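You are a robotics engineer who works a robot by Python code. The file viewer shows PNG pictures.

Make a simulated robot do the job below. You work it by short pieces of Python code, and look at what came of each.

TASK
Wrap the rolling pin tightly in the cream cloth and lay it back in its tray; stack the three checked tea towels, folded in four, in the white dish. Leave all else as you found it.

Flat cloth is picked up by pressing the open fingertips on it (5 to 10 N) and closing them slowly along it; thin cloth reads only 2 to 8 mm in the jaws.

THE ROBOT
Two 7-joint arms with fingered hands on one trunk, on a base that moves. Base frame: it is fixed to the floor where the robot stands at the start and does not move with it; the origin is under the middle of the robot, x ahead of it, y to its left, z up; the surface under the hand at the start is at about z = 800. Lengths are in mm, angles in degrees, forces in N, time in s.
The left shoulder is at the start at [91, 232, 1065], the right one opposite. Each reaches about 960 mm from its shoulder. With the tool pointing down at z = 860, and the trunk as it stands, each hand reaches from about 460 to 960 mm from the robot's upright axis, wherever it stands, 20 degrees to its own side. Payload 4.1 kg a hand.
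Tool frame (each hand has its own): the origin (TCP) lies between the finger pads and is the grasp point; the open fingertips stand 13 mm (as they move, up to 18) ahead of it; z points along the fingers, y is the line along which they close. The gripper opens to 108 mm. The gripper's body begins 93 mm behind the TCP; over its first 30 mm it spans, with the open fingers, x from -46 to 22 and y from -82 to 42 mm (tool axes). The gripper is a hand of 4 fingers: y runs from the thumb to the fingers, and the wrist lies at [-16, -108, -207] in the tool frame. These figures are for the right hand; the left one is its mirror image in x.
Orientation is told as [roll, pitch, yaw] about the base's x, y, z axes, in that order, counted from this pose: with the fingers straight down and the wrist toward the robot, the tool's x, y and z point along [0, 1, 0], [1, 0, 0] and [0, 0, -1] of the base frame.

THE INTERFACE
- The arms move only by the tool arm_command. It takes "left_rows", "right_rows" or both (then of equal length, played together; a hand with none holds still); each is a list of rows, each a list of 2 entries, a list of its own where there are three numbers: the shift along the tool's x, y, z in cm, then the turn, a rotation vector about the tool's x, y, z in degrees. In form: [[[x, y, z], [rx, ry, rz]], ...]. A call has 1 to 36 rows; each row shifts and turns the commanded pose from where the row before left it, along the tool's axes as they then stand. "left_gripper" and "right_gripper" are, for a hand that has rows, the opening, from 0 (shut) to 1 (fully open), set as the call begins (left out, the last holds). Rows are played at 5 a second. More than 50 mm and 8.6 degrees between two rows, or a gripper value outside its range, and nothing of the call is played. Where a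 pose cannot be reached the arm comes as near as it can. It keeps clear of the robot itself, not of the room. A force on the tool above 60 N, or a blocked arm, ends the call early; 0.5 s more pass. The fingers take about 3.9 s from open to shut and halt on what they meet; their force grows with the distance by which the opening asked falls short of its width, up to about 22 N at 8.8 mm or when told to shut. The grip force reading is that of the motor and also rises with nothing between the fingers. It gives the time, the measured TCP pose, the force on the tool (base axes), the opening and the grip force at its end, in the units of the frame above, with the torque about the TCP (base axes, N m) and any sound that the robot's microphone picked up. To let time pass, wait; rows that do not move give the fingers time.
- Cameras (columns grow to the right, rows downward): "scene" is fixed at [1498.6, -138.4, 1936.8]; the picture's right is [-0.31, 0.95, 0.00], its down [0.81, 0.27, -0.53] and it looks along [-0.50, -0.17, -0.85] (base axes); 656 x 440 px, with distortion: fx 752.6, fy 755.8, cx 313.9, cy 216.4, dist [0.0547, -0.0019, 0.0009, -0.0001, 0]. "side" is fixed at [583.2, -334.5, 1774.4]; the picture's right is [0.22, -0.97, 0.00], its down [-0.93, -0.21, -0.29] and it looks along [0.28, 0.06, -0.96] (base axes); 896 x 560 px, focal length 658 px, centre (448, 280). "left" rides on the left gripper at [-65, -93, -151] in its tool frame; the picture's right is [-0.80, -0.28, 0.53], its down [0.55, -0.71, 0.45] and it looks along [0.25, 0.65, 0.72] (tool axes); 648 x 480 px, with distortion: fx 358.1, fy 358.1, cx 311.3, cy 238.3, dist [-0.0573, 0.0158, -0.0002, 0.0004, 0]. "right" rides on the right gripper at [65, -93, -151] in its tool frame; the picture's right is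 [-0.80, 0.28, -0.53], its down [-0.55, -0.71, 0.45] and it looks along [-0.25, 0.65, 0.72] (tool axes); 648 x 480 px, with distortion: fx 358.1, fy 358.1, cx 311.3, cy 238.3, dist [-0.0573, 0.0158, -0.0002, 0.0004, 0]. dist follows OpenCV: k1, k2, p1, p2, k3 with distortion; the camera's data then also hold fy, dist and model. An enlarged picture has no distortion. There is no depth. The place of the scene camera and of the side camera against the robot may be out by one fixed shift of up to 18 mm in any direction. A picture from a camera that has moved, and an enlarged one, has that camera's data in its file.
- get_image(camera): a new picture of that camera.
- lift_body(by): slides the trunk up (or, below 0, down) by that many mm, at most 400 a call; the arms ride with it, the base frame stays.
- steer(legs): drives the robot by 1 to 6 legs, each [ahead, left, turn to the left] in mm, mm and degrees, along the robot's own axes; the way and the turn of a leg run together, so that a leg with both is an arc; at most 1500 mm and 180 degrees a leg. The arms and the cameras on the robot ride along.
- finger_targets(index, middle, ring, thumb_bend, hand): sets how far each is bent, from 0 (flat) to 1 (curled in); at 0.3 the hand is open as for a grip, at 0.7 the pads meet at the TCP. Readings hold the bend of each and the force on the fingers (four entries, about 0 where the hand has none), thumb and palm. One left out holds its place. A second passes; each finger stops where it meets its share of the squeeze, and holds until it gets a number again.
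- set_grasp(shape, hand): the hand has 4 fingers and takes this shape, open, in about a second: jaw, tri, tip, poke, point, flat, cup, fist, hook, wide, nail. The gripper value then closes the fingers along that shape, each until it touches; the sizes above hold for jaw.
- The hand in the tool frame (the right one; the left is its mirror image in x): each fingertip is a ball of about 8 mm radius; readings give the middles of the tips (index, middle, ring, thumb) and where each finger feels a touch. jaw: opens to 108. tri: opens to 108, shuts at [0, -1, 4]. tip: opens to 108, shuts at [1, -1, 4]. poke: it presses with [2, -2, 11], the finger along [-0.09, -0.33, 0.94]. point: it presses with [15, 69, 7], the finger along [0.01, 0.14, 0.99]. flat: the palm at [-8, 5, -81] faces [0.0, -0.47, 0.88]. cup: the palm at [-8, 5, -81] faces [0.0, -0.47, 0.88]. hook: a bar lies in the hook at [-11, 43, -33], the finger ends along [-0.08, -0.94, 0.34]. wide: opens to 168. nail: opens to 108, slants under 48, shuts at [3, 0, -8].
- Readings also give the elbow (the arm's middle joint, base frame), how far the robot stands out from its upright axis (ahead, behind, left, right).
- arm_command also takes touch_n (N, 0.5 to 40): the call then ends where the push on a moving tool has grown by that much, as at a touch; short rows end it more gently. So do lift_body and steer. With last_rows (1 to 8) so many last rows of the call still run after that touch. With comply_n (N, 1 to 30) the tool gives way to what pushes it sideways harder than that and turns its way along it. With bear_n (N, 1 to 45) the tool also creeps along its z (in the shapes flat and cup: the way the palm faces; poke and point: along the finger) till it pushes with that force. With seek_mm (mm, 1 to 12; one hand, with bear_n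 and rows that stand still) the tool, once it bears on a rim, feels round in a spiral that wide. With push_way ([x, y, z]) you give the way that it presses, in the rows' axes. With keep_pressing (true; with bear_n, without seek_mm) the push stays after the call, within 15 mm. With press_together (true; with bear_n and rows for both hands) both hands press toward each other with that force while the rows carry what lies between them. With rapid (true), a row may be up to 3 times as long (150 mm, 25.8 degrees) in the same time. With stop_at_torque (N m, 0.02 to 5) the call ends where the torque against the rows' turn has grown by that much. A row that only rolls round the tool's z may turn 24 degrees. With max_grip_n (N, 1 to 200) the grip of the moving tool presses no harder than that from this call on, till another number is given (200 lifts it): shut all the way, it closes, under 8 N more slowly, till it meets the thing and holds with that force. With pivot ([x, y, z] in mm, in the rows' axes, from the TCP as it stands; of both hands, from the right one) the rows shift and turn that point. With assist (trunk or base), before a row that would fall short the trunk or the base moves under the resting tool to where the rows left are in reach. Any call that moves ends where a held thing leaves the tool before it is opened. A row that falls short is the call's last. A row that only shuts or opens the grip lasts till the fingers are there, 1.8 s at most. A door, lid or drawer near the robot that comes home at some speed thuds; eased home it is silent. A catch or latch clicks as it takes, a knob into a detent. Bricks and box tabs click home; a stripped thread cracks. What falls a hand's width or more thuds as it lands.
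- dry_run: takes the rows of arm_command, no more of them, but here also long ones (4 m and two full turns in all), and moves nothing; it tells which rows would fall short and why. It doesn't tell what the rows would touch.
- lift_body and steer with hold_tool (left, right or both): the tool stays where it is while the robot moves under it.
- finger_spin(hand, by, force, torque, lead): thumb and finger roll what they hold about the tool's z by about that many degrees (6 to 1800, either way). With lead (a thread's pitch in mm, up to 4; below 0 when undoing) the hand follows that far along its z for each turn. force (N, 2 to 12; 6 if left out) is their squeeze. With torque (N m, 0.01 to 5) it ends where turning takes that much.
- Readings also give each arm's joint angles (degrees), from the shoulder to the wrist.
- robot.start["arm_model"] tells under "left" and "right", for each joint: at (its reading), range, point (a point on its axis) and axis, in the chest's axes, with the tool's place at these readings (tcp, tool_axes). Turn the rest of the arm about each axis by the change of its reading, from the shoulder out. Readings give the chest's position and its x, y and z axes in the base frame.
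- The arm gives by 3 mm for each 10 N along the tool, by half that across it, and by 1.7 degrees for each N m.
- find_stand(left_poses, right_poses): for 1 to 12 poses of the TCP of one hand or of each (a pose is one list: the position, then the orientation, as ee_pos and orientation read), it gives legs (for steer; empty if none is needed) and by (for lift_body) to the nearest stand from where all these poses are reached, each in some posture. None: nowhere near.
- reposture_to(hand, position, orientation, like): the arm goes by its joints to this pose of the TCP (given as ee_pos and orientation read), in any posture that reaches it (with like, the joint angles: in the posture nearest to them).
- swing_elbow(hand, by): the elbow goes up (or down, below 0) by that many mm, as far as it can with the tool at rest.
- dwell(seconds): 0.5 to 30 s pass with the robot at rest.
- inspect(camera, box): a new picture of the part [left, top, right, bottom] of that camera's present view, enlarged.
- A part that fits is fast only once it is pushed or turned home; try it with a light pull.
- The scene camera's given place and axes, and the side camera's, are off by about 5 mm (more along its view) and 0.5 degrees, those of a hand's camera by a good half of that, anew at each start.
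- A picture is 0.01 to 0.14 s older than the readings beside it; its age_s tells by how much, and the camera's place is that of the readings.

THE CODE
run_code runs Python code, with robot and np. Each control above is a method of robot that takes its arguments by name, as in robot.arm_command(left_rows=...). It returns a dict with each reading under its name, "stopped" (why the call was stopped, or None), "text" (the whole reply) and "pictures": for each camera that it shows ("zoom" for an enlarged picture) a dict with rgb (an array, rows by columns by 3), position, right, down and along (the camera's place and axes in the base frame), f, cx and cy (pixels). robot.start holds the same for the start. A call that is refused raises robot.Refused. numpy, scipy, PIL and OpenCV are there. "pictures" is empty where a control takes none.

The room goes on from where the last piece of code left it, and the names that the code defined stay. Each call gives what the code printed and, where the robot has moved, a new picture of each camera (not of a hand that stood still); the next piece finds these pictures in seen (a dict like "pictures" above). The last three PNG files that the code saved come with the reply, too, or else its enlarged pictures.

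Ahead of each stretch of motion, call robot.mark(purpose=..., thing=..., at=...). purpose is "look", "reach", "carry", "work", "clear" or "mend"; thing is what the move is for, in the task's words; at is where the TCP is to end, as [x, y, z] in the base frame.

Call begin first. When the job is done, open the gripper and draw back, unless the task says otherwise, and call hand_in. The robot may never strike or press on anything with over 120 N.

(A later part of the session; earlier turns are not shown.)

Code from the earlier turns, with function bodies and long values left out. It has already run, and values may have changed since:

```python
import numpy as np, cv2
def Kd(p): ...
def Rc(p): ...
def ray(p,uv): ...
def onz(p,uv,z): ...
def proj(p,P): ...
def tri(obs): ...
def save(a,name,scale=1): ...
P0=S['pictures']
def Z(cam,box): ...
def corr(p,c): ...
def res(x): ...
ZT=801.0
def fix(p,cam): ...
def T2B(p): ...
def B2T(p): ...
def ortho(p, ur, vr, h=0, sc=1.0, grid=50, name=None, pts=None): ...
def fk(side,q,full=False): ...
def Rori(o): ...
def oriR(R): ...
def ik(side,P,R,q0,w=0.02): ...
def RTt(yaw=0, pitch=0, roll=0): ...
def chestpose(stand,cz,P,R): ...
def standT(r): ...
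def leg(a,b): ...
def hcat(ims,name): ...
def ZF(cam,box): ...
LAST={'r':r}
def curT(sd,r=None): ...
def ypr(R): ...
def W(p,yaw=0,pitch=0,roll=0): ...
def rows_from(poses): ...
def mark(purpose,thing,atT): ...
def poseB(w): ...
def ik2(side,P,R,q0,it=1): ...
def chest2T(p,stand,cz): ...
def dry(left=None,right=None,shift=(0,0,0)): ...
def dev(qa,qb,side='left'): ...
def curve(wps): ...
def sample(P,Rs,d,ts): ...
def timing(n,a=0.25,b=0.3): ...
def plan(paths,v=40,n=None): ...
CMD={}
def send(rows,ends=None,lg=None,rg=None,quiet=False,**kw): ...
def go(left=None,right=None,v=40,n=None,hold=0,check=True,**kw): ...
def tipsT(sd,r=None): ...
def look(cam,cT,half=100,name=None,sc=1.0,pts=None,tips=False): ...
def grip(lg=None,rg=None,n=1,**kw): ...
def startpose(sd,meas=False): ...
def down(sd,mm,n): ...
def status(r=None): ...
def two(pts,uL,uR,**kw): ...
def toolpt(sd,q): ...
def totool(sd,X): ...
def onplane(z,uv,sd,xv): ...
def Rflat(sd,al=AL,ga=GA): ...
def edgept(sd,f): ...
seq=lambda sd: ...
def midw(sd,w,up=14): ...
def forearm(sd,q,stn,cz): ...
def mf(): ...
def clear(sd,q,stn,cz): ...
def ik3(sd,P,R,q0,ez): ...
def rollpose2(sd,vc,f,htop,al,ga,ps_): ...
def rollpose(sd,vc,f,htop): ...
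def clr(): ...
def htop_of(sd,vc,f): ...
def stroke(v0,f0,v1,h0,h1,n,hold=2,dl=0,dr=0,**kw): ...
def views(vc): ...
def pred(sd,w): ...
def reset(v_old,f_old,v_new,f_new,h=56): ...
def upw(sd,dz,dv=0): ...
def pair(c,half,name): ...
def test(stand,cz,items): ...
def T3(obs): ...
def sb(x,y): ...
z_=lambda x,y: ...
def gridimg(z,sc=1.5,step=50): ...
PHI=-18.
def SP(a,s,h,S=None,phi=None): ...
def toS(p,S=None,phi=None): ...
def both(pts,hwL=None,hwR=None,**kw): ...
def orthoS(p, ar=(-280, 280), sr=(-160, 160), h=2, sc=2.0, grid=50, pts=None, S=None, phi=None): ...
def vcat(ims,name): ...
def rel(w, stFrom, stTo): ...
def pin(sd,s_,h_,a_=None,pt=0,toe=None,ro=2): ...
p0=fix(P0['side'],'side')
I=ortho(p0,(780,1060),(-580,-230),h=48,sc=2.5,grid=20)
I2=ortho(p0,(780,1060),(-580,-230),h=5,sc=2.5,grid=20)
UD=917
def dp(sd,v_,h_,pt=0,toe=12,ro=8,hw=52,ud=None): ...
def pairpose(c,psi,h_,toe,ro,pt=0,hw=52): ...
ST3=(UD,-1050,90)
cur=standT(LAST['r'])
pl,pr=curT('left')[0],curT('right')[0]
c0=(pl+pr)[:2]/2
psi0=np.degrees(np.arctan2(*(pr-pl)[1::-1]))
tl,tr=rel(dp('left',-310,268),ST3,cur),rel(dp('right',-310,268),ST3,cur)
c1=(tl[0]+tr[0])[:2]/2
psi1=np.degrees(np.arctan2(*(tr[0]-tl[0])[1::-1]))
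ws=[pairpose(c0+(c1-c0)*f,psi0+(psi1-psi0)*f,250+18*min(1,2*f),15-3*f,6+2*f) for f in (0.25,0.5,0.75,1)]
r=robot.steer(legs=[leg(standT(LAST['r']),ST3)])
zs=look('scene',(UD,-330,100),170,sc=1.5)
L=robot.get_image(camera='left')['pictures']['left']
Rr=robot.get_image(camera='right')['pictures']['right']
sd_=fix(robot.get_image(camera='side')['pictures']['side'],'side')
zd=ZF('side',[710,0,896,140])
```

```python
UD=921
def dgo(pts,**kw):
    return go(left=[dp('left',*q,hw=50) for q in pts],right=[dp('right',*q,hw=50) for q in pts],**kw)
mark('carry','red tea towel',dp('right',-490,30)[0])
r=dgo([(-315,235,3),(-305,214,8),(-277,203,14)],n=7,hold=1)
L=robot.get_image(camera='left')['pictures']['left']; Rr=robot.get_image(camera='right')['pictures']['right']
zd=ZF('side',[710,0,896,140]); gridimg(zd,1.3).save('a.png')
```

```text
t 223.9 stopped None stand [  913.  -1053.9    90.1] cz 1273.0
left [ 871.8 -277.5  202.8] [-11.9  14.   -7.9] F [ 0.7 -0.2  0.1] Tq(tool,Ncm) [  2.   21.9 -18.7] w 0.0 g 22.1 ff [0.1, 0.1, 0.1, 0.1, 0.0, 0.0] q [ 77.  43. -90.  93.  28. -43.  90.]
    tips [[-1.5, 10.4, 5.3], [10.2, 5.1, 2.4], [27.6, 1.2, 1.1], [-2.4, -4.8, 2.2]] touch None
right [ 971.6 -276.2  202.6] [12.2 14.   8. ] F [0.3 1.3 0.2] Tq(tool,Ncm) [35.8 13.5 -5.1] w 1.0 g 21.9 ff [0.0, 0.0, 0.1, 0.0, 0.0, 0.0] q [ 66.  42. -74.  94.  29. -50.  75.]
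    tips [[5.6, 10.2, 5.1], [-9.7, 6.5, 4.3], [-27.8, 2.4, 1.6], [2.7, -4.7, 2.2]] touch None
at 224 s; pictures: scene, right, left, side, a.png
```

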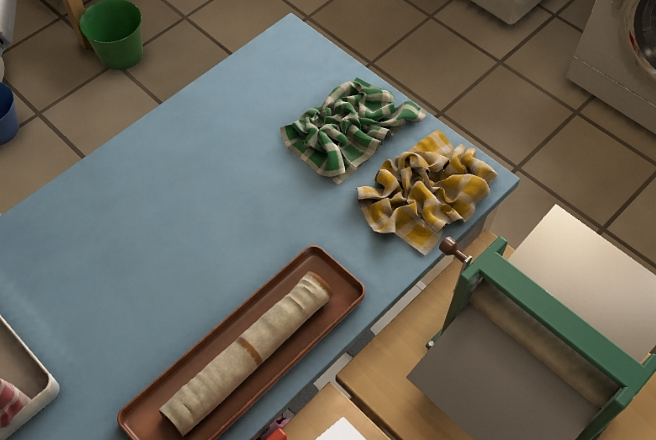

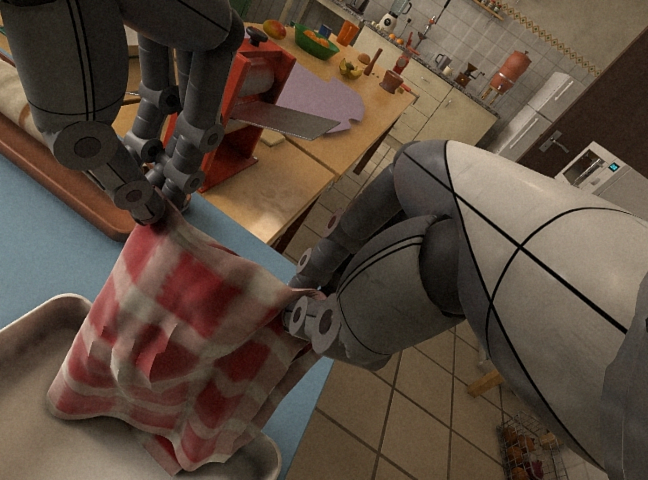

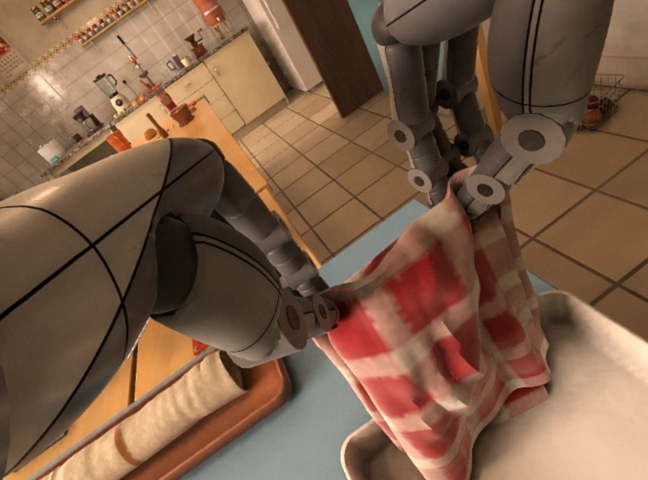

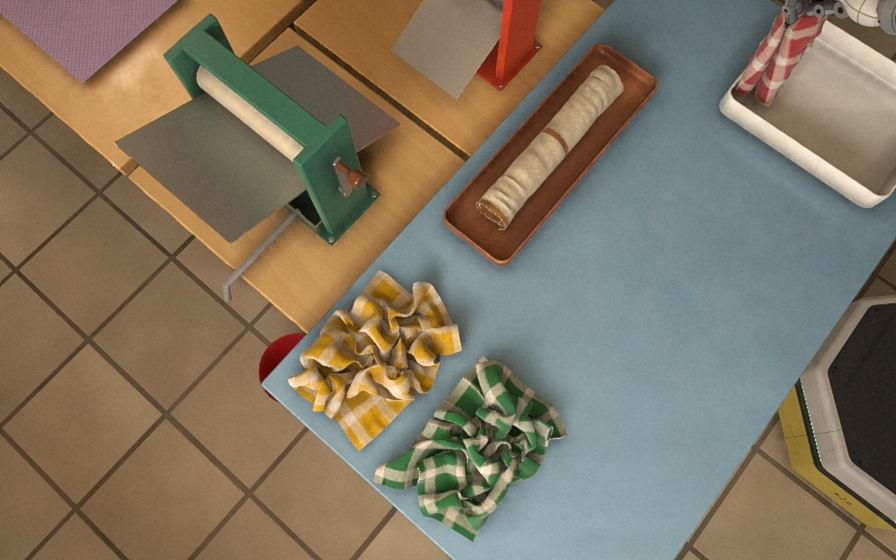

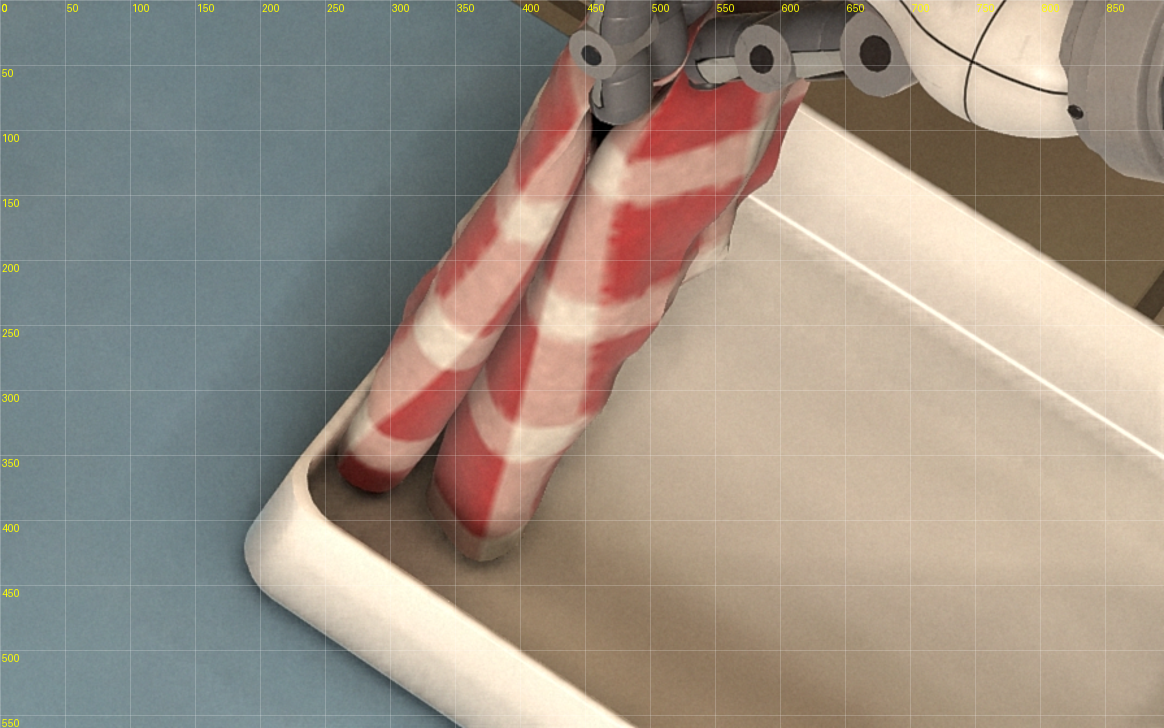

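```python
r=dgo([(-300,198,14),(-340,188,14),(-385,160,14),(-432,118,13),(-470,72,11),(-488,38,8)],v=20)
print(clr())
zd=ZF('side',[710,0,896,210]); gridimg(zd,1.3).save('a.png')
```

```text
t 228.2 stopped None stand [  913.  -1053.9    90.1] cz 1272.7
left [ 870.9 -488.2   38.5] [-12.   8.  -8.] F [ 1.2 -0.3  1.4] Tq(tool,Ncm) [ 13.2  37.4 -10.8] w 0.0 g 22.6 ff [0.1, 0.0, 0.0, 0.0, 0.1, 0.1] q [ 55.  44. -95. 113.   2. -60. 105.]
    tips [[-1.5, 10.4, 5.3], [10.2, 5.1, 2.4], [27.6, 1.2, 1.1], [-2.4, -4.8, 2.2]] touch None
right [ 970.5 -489.1   37.6] [11.9  8.1  8. ] F [1.7 0.6 0.5] Tq(tool,Ncm) [ 19.8  46.9 -32.3] w 1.0 g 21.9 ff [0.0, 0.0, 0.0, 0.0, 0.0, 0.1] q [ 42.  42. -80. 114.   2. -62.  90.]
    tips [[5.9, 8.8, 5.8], [-9.7, 6.5, 4.3], [-27.8, 2.4, 1.6], [2.7, -4.7, 2.2]] touch None
{'left': 133, 'right': 133}
at 228 s; pictures: scene, right, left, side, a.png
```

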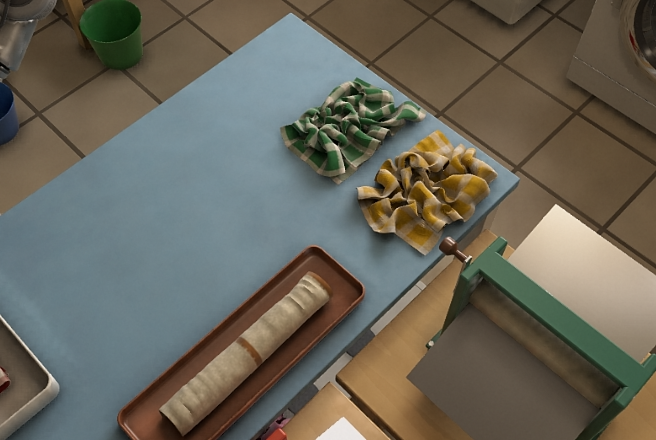

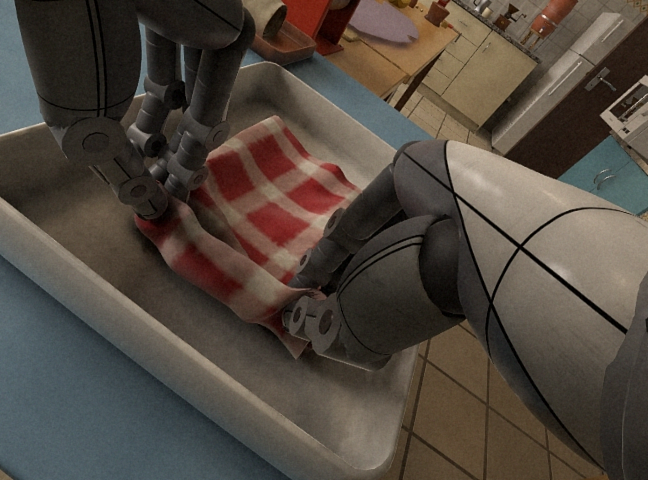

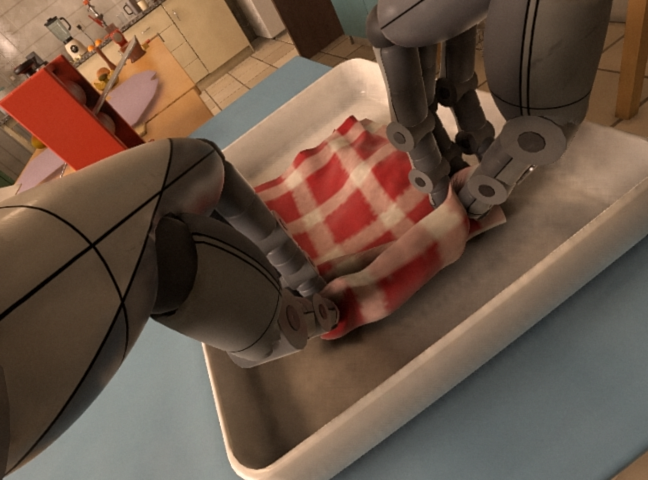

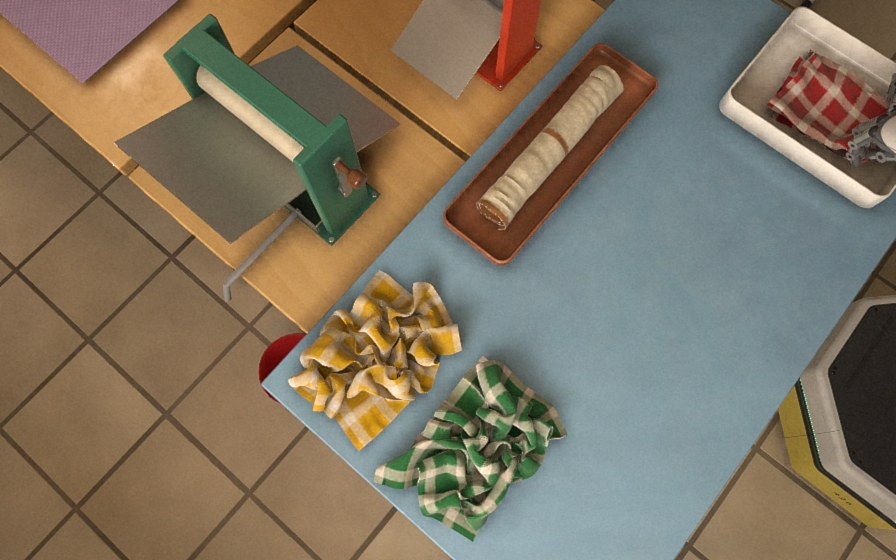

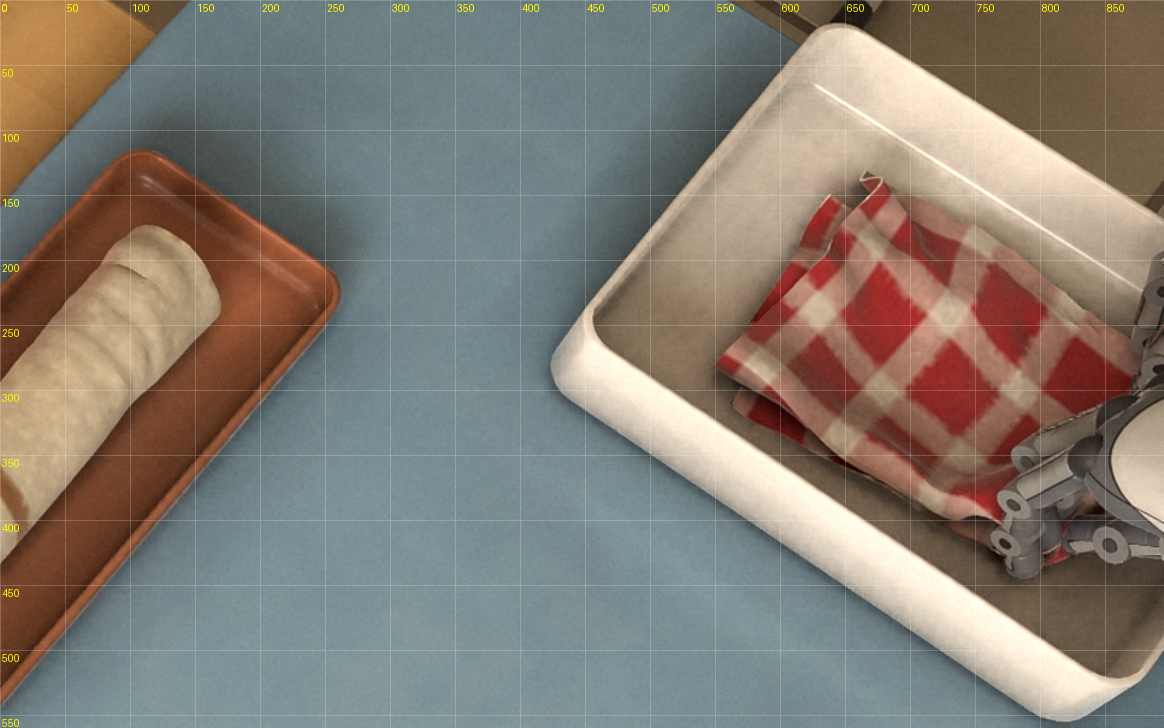

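```python
r=dgo([(-489,29,5)],n=2,quiet=True)
mark('clear','red tea towel',dp('right',-484,60)[0])
r=dgo([(-486,31,3),(-484,42,2)],n=6,lg=0.28,rg=0.28)
zl=look('right',(921,-480,25),100,sc=1.4); zr=look('left',(921,-480,25),100,sc=1.4)
hcat([zr['I'],zl['I']],'a.png')
```

```text
t 231.5 stopped None stand [  913.  -1053.9    90.1] cz 1273.5
left [ 870.5 -483.8   41.2] [-11.9   1.9  -8.5] F [ 0.9 -1.2 -1.5] Tq(tool,Ncm) [-23.1   7.3  -9.5] w 30.5 g 0.0 ff [0.1, 0.0, 0.0, 0.1, 0.0, 0.1] q [ 59.  44. -96. 113.  12. -58. 102.]
    tips [[-8.2, 22.2, 3.6], [10.1, 22.1, 4.0], [26.9, 20.6, 0.2], [1.4, -21.7, 3.3]] touch None
right [ 971.3 -482.9   40.7] [11.9  2.   7.8] F [ 0.5  1.4 -0.7] Tq(tool,Ncm) [33.9 17.6  8.3] w 31.5 g 0.0 ff [0.0, 0.0, 0.1, 0.0, 0.1, 0.1] q [ 46.  43. -80. 114.  13. -63.  87.]
    tips [[9.1, 22.2, 3.5], [-9.5, 23.6, 4.3], [-27.1, 22.6, -0.4], [-0.6, -23.2, 3.1]] touch None
at 232 s; pictures: scene, right, left, side, a.png
```

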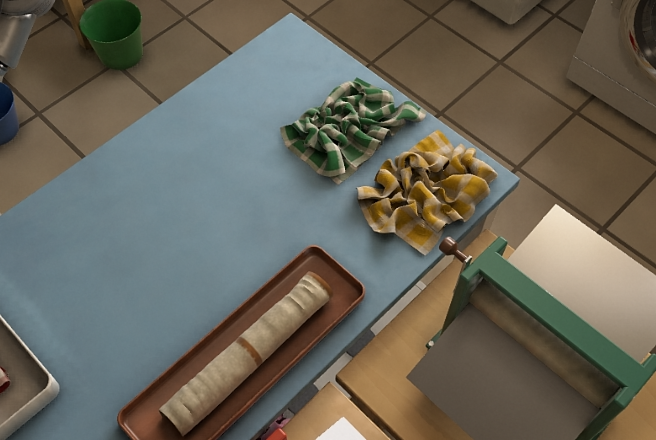

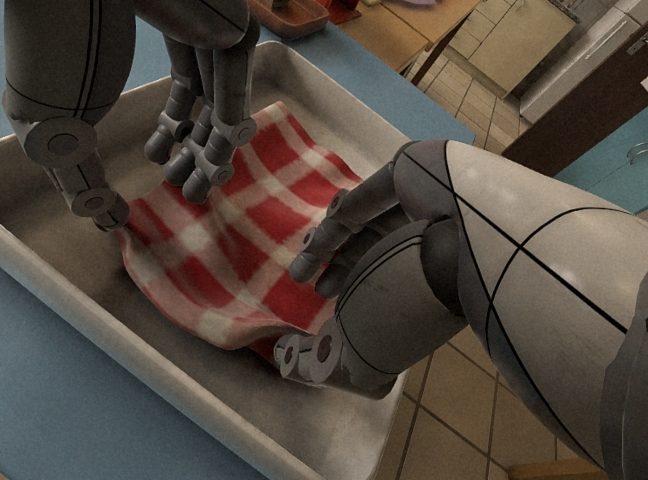

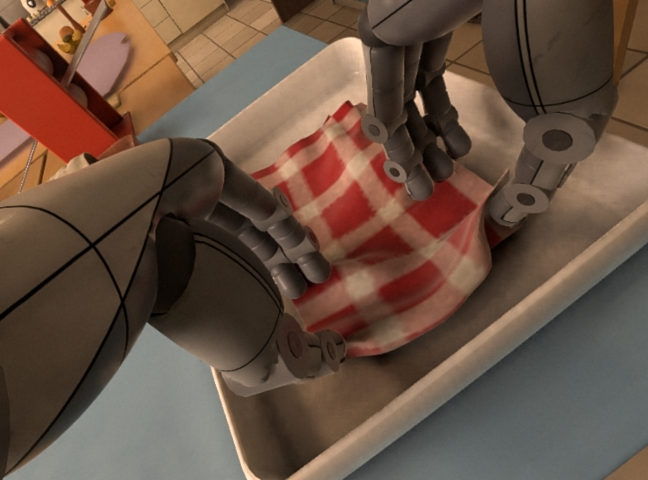

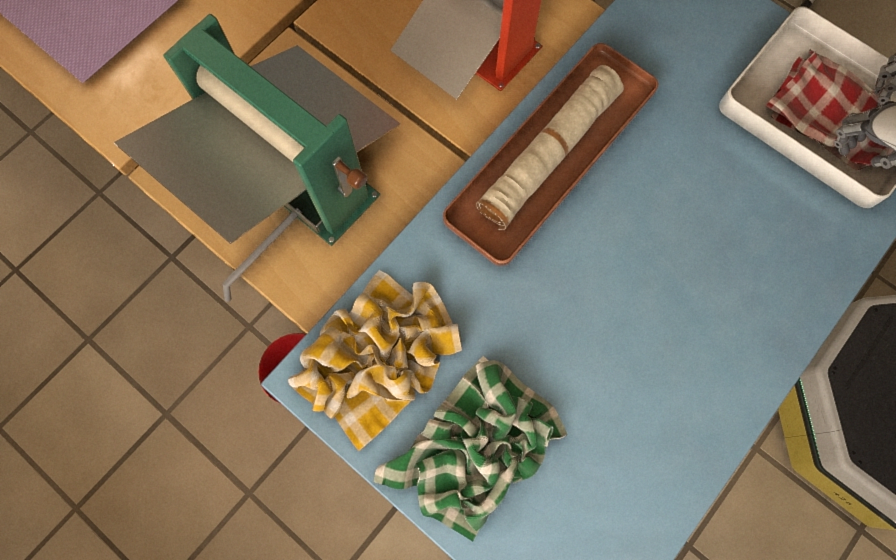

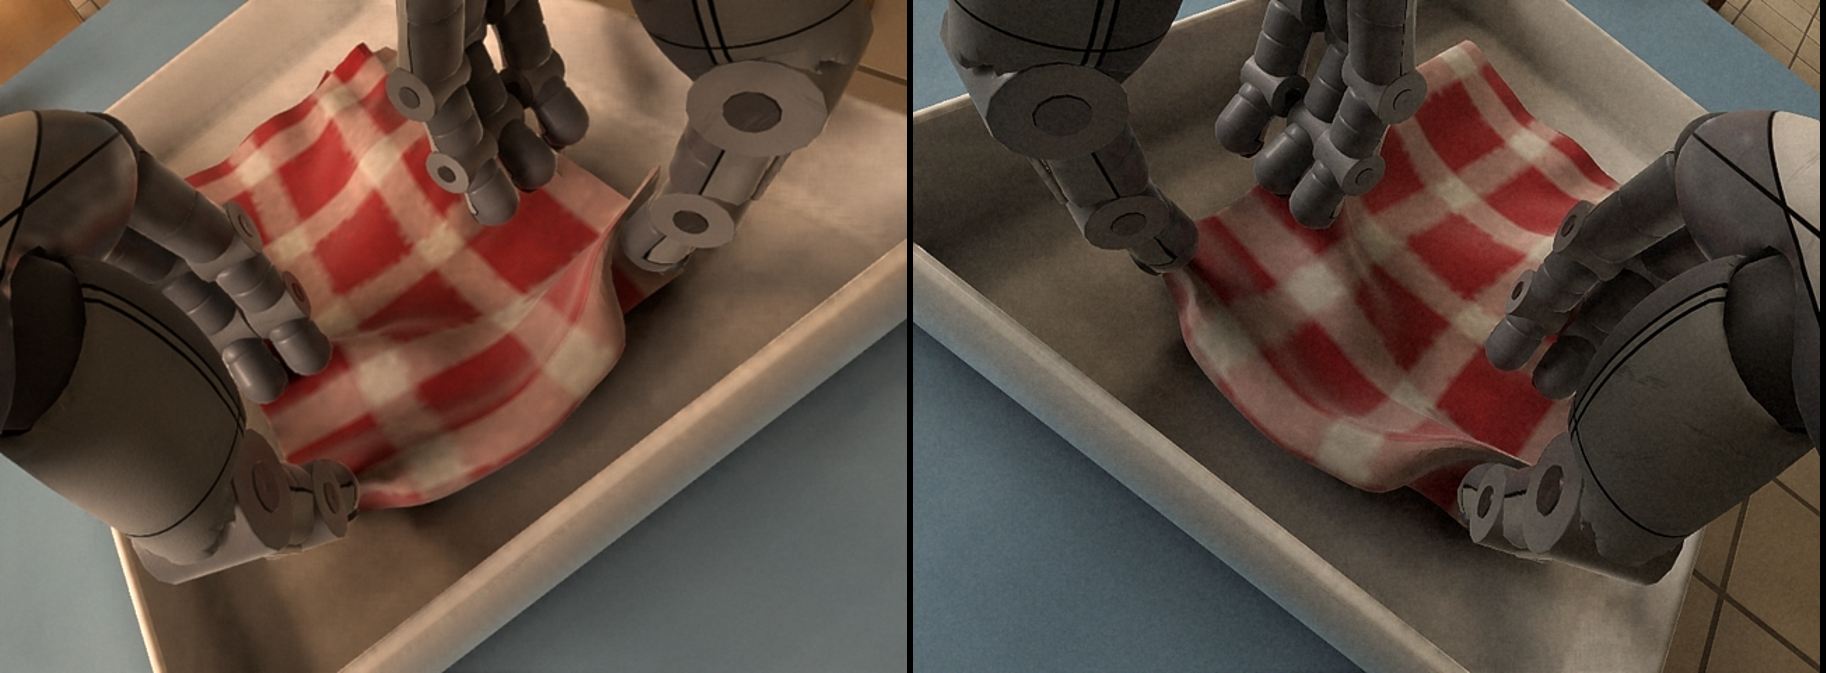

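```python
zdG=look('side',(130,-300,10),150); zsG=look('scene',(130,-300,10),150)
gridimg(zdG,1.9).save('a.png'); gridimg(zsG,2.4).save('b.png')
hcat([ortho(zdG,(-20,280),(-420,-180),h=3,sc=3.2,grid=20),ortho(zsG,(-20,280),(-420,-180),h=3,sc=3.2,grid=20)],'c.png')
```

```text
at 232 s; pictures: a.png, b.png, c.png
```

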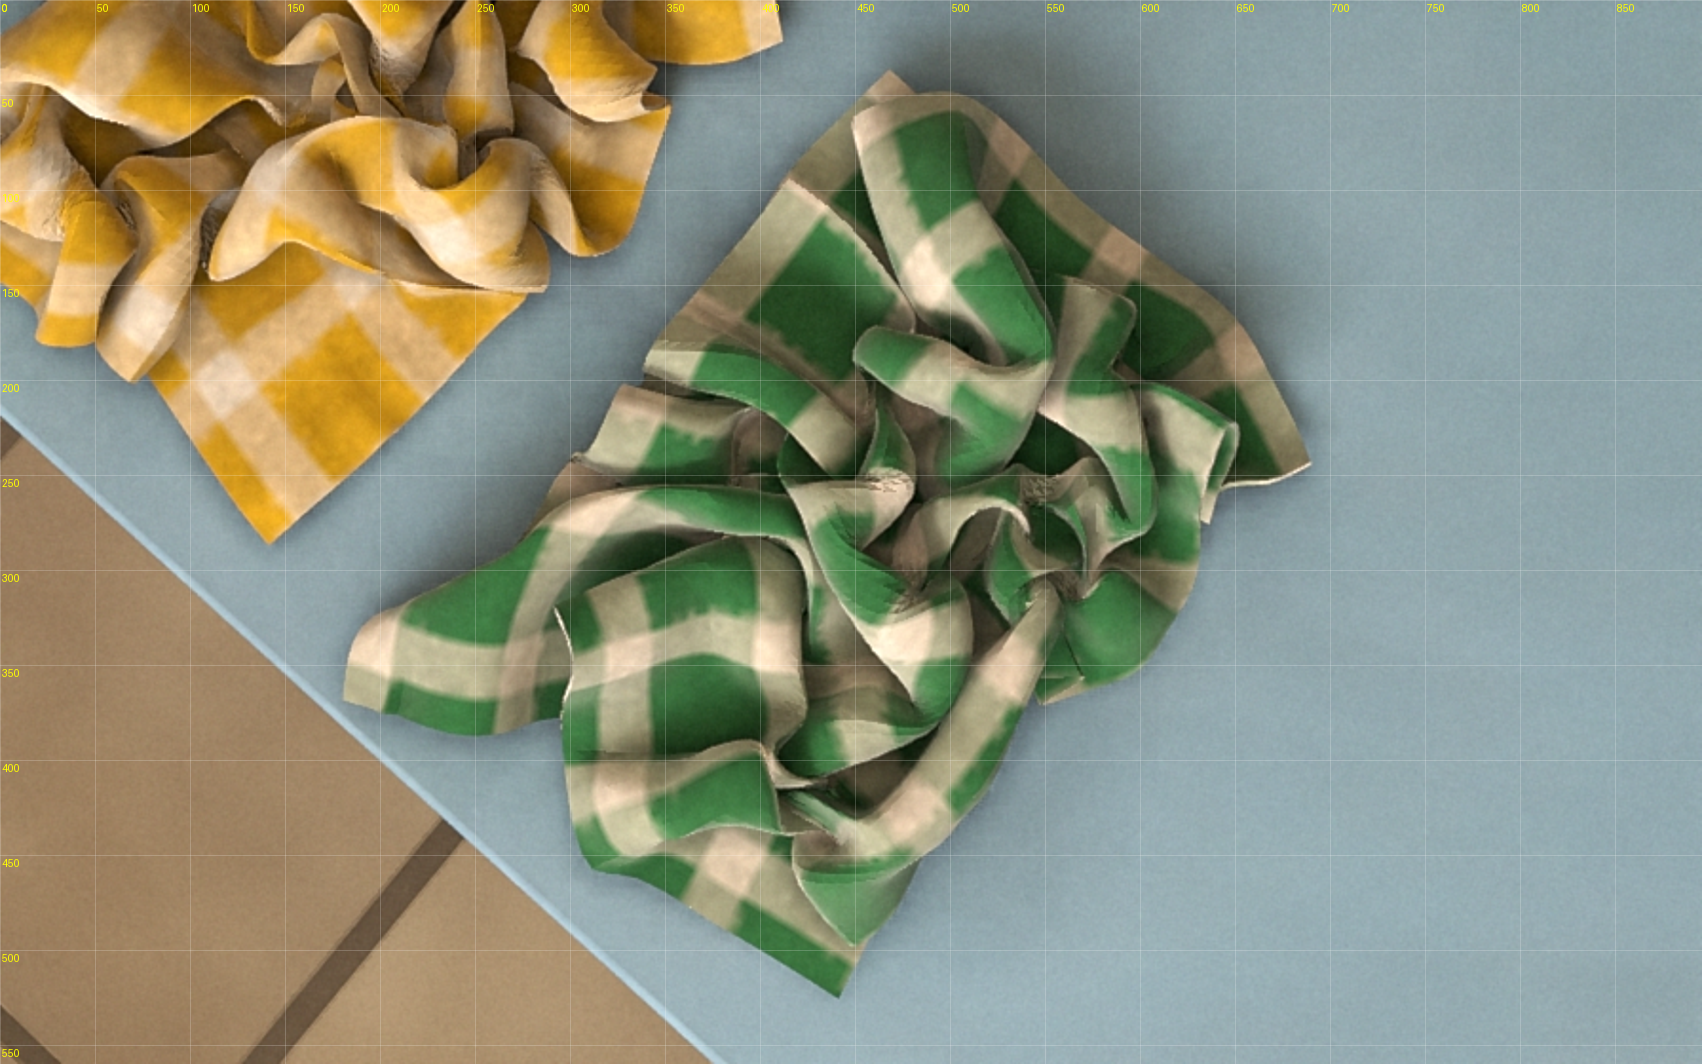

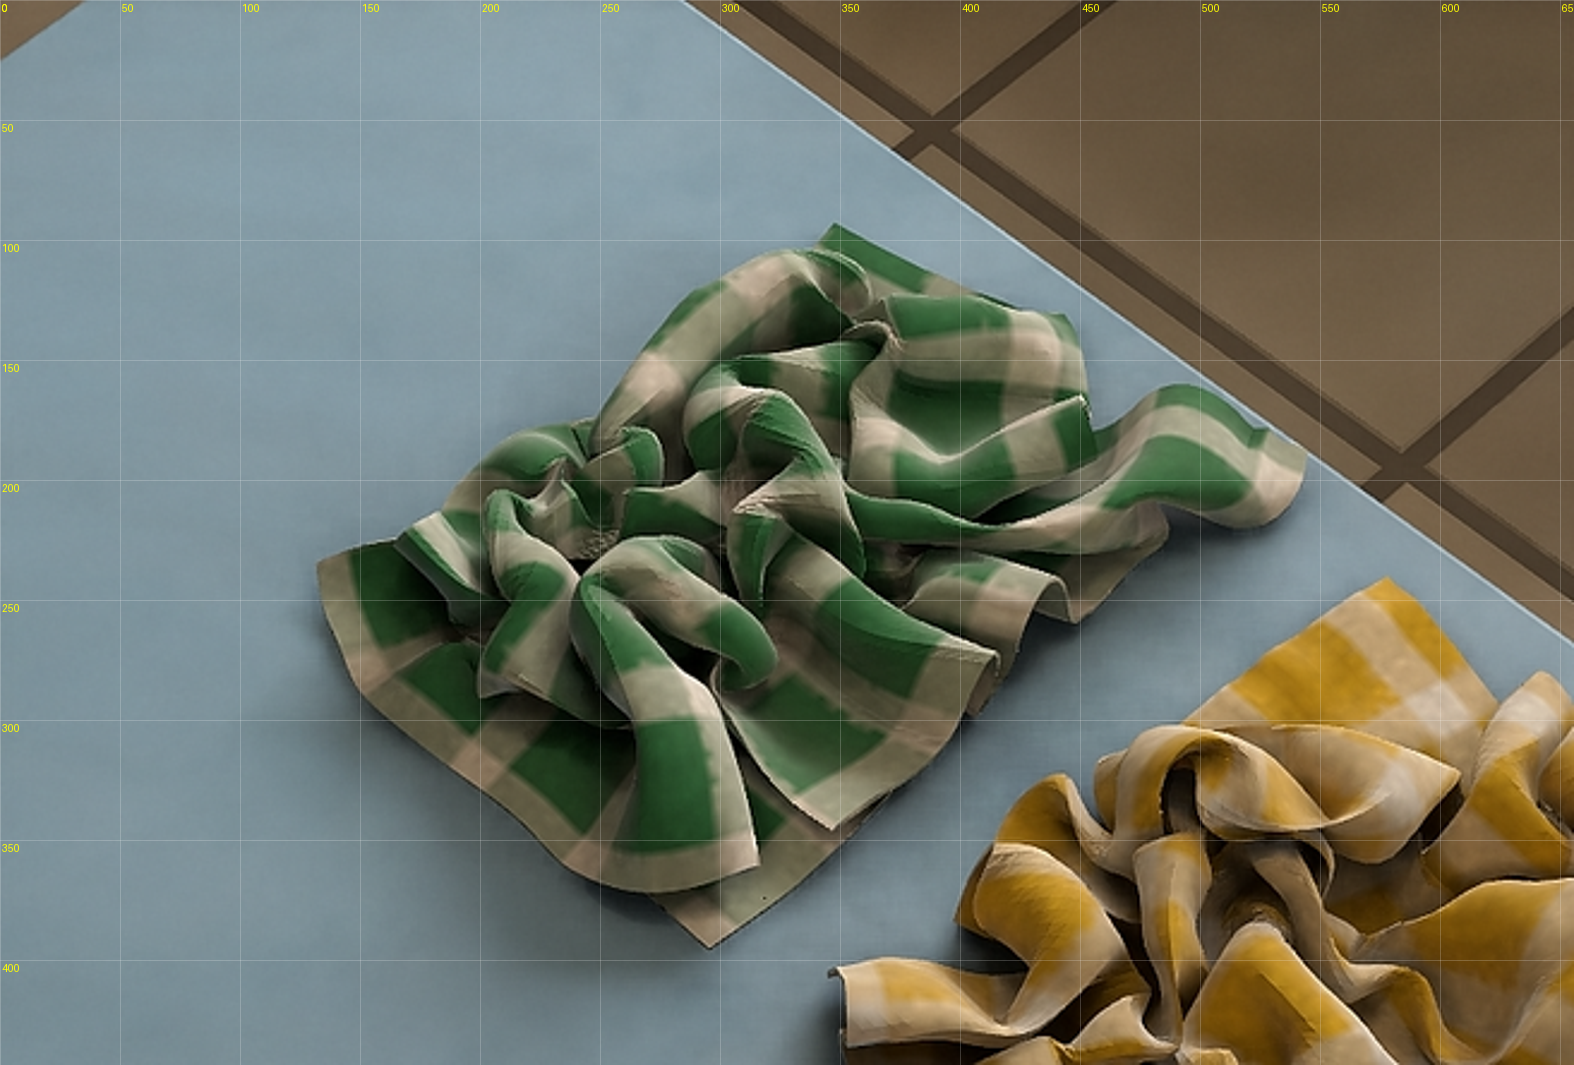

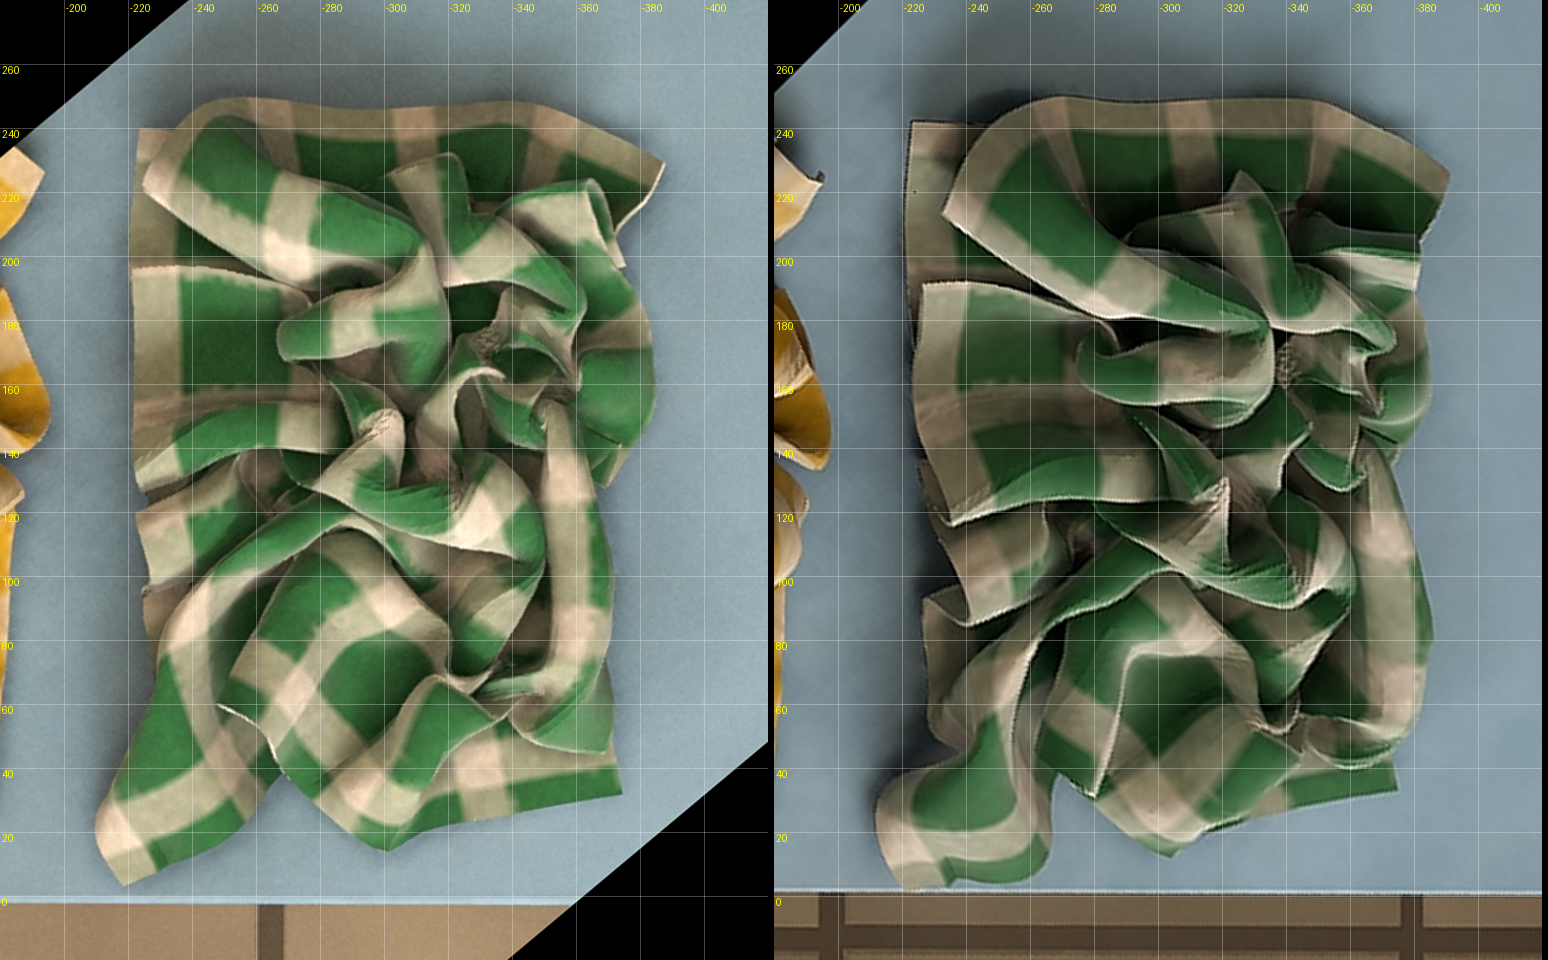

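```python
for nm,d_,s_ in [('cornerR',(690,244),(131,235)),('nose a',(563,146),(199,290)),('nose b',(597,160),(203,268)),('loop',(650,224),(163,226)),('loop2',(636,274),(184,213)),
   ('cornerL',(442,525),(348,93)),('pleatL',(450,498),(352,105)),('ridgeL',(405,392),(368,124)),('edgeL',(312,457),(443,131)),('flap tip',(181,369),(545,190))]:
    q,e=T3([(zdG,d_),(zsG,s_)]); print(nm,q,e)
for st,cz in [((340,-1020,88),1274),((300,-1020,85),1274)]:
    items=[('left',(35,-340,13),(10,0)),('right',(236,-346,13),(-10,0))]
    for s_,h_,pt in [(-20,300,10),(200,105,25),(10,70,12),(20,22,3)]:
        items+=[('left',SP(-180,s_,h_).round(),(PHI,pt)),('right',SP(180,s_,h_).round(),(PHI,pt))]
    test(st,cz,items)
```

```text
cornerR [ 228.6 -388.     7.3] [0.6, 0.6]
nose a [ 229.7 -309.5   18.9] [9.3, 9.3]
nose b [ 227.5 -320.8   32. ] [0.0, 0.0]
loop [ 220.1 -363.9   30.2] [1.3, 1.3]
loop2 [ 195.5 -373.3   14.5] [1.0, 1.0]
cornerL [  32.3 -374.9    1.6] [0.0, 0.0]
pleatL [  42.9 -366.5    5. ] [3.8, 3.8]
ridgeL [  72.  -318.7   46.3] [2.0, 2.0]
edgeL [  14.6 -301.5    6.4] [0.2, 0.2]
flap tip [   3.  -219.2    3.3] [0.1, 0.1]
stand (340, -1020, 88) cz 1274
   left (35, -340, 13) (10, 0) [ 28.  47. -47.  96.  19. -64.  65.] err 0 margin 48 elbow [-139. -738.  246.]
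   right (236, -346, 13) (-10, 0) [ 62.   5. -85.  68.  26. -74.  98.] err 0 margin 28 elbow [ 529. -607.  291.]
   left [ 353. -358.  300.] (-18.0, 10) [ 72.  41. -69. 117.  37. -78.  76.] err 0 margin 27 elbow [ -35. -565.  432.]
   right [ 695. -470.  300.] (-18.0, 10) [ 40.  80. -46. 141.  35. -85.  88.] err 0 margin 3 elbow [ 940. -812.  452.]
   left [ 421. -149.  105.] (-18.0, 25) [ 63.  11. -73.  45.   3. -29.  78.] err 0 margin 34 elbow [ 140. -580.  307.]
   right [ 763. -260.  105.] (-18.0, 25) [ 26.  39. -30.  84.  -5. -50.  63.] err 0 margin 60 elbow [ 800. -768.  216.]
   left [ 362. -330.   70.] (-18.0, 12) [ 49.  29. -72.  94.   9. -60.  73.] err 0 margin 50 elbow [  -0. -622.  265.]
   right [ 704. -441.   70.] (-18.0, 12) [  5.  29. -18. 115.  -4. -73.  46.] err 0 margin 29 elbow [ 759. -895.  139.]
   left [ 365. -320.   22.] (-18.0, 3) [ 53.  25. -75.  84.  21. -57.  68.] err 0 margin 48 elbow [  29. -608.  272.]
   right [ 707. -432.   22.] (-18.0, 3) [ 10.  36. -26. 108.   6. -72.  53.] err 0 margin 36 elbow [ 797. -865.  169.]
stand (300, -1020, 85) cz 1274
   left (35, -340, 13) (10, 0) [ 27.  47. -48.  99.  17. -67.  70.] err 0 margin 45 elbow [-167. -720.  243.]
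   right (236, -346, 13) (-10, 0) [ 61.   6. -84.  71.  24. -74.  95.] err 0 margin 29 elbow [ 524. -619.  287.]
   left [ 353. -358.  300.] (-18.0, 10) [ 74.  41. -71. 116.  36. -80.  80.] err 0 margin 28 elbow [ -41. -542.  442.]
   right [ 695. -470.  300.] (-18.0, 10) [ 38.  80. -42. 137.  36. -80.  81.] err 0 margin 7 elbow [ 910. -846.  444.]
   left [ 421. -149.  105.] (-18.0, 25) [ 63.  10. -74.  43.   3. -31.  81.] err 0 margin 33 elbow [ 128. -570.  309.]
   right [ 763. -260.  105.] (-18.0, 25) [ 36.  50. -51.  80.  -2. -43.  81.] err 0 margin 64 elbow [ 815. -763.  286.]
   left [ 362. -330.   70.] (-18.0, 12) [ 50.  27. -72.  93.   8. -63.  75.] err 0 margin 50 elbow [  -9. -603.  263.]
   right [ 704. -441.   70.] (-18.0, 12) [  8.  33. -20. 112.   1. -69.  46.] err 0 margin 32 elbow [ 749. -903.  155.]
   left [ 365. -320.   22.] (-18.0, 3) [ 53.  24. -75.  83.  20. -59.  71.] err 0 margin 47 elbow [  19. -591.  272.]
   right [ 707. -432.   22.] (-18.0, 3) [ 13.  39. -27. 104.  10. -69.  51.] err 0 margin 40 elbow [ 775. -874.  181.]
at 232 s; pictures: none, as the robot has not moved
```

```python
for st,cz in [((330,-1055,83),1274),((350,-1050,80),1260)]:
    items=[('left',(35,-340,13),(10,0)),('right',(236,-346,13),(-10,0))]
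    for s_,h_,pt in [(-20,295,5),(195,105,28)]:
        items+=[('left',SP(-180,s_,h_).round(),(PHI,pt)),('right',SP(180,s_,h_).round(),(PHI,pt))]
    test(st,cz,items)
```

```text
stand (330, -1055, 83) cz 1274
   left (35, -340, 13) (10, 0) [ 27.  49. -44.  93.  21. -62.  65.] err 0 margin 51 elbow [-136. -740.  252.]
   right (236, -346, 13) (-10, 0) [ 67.  -4. -88.  52.  32. -64.  92.] err 0 margin 19 elbow [ 491. -659.  311.]
   left [ 353. -358.  295.] (-18.0, 5) [ 73.  45. -69. 111.  44. -76.  73.] err 0 margin 33 elbow [ -25. -574.  449.]
   right [ 695. -470.  295.] (-18.0, 5) [ 58.  74. -59. 130.  43. -80.  83.] err 0 margin 14 elbow [ 921. -828.  469.]
   left [ 419. -154.  105.] (-18.0, 28) [ 61.  13. -69.  40.  -5. -25.  83.] err 0 margin 36 elbow [ 148. -600.  300.]
   right [ 761. -265.  105.] (-18.0, 28) [ 40.  42. -53.  72.  -8. -42.  82.] err 0 margin 65 elbow [ 810. -776.  271.]
stand (350, -1050, 80) cz 1260
   left (35, -340, 13) (10, 0) [ 17.  45. -26.  96.  19. -67.  53.] err 0 margin 48 elbow [-100. -760.  201.]
   right (236, -346, 13) (-10, 0) [ 72. -11. -92.  46.  38. -62.  92.] err 0 margin 12 elbow [ 484. -667.  315.]
   left [ 353. -358.  295.] (-18.0, 5) [ 72.  53. -68. 117.  46. -77.  74.] err 0 margin 27 elbow [ -27. -568.  451.]
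   right [ 695. -470.  295.] (-18.0, 5) [ 67.  70. -66. 129.  45. -81.  86.] err 0 margin 15 elbow [ 933. -814.  473.]
   left [ 419. -154.  105.] (-18.0, 28) [ 56.  22. -64.  54.  -3. -32.  78.] err 0 margin 45 elbow [ 124. -585.  278.]
   right [ 761. -265.  105.] (-18.0, 28) [ 44.  38. -56.  74.  -7. -45.  82.] err 0 margin 61 elbow [ 825. -772.  262.]
at 232 s; pictures: none, as the robot has not moved
```

```python
STG=(320,-1050,84); cur=standT(LAST['r'])
gl=W((34,-342,95),8,0,3); gr=W((236,-346,95),-8,0,-3)
a,b=rel(gl,STG,cur),rel(gr,STG,cur)
mark('reach','green tea towel',(236,-346,13))
r=go(left=[dp('left',-490,62,2,hw=51),dp('left',-490,100,2,hw=56),W((740,-440,112),2,0,-2),a],right=[dp('right',-490,62,2,hw=51),dp('right',-490,100,2,hw=52),W((885,-435,112),5,0,3),b],v=36,quiet=True)
zd=ZF('side',[710,0,896,210]); hcat([gridimg(zd,1.0),ortho(zd,(800,1040),(-550,-250),h=20,sc=2.4,grid=20)],'a.png')
```

```text
at 236 s; pictures: scene, right, left, side, a.png
```

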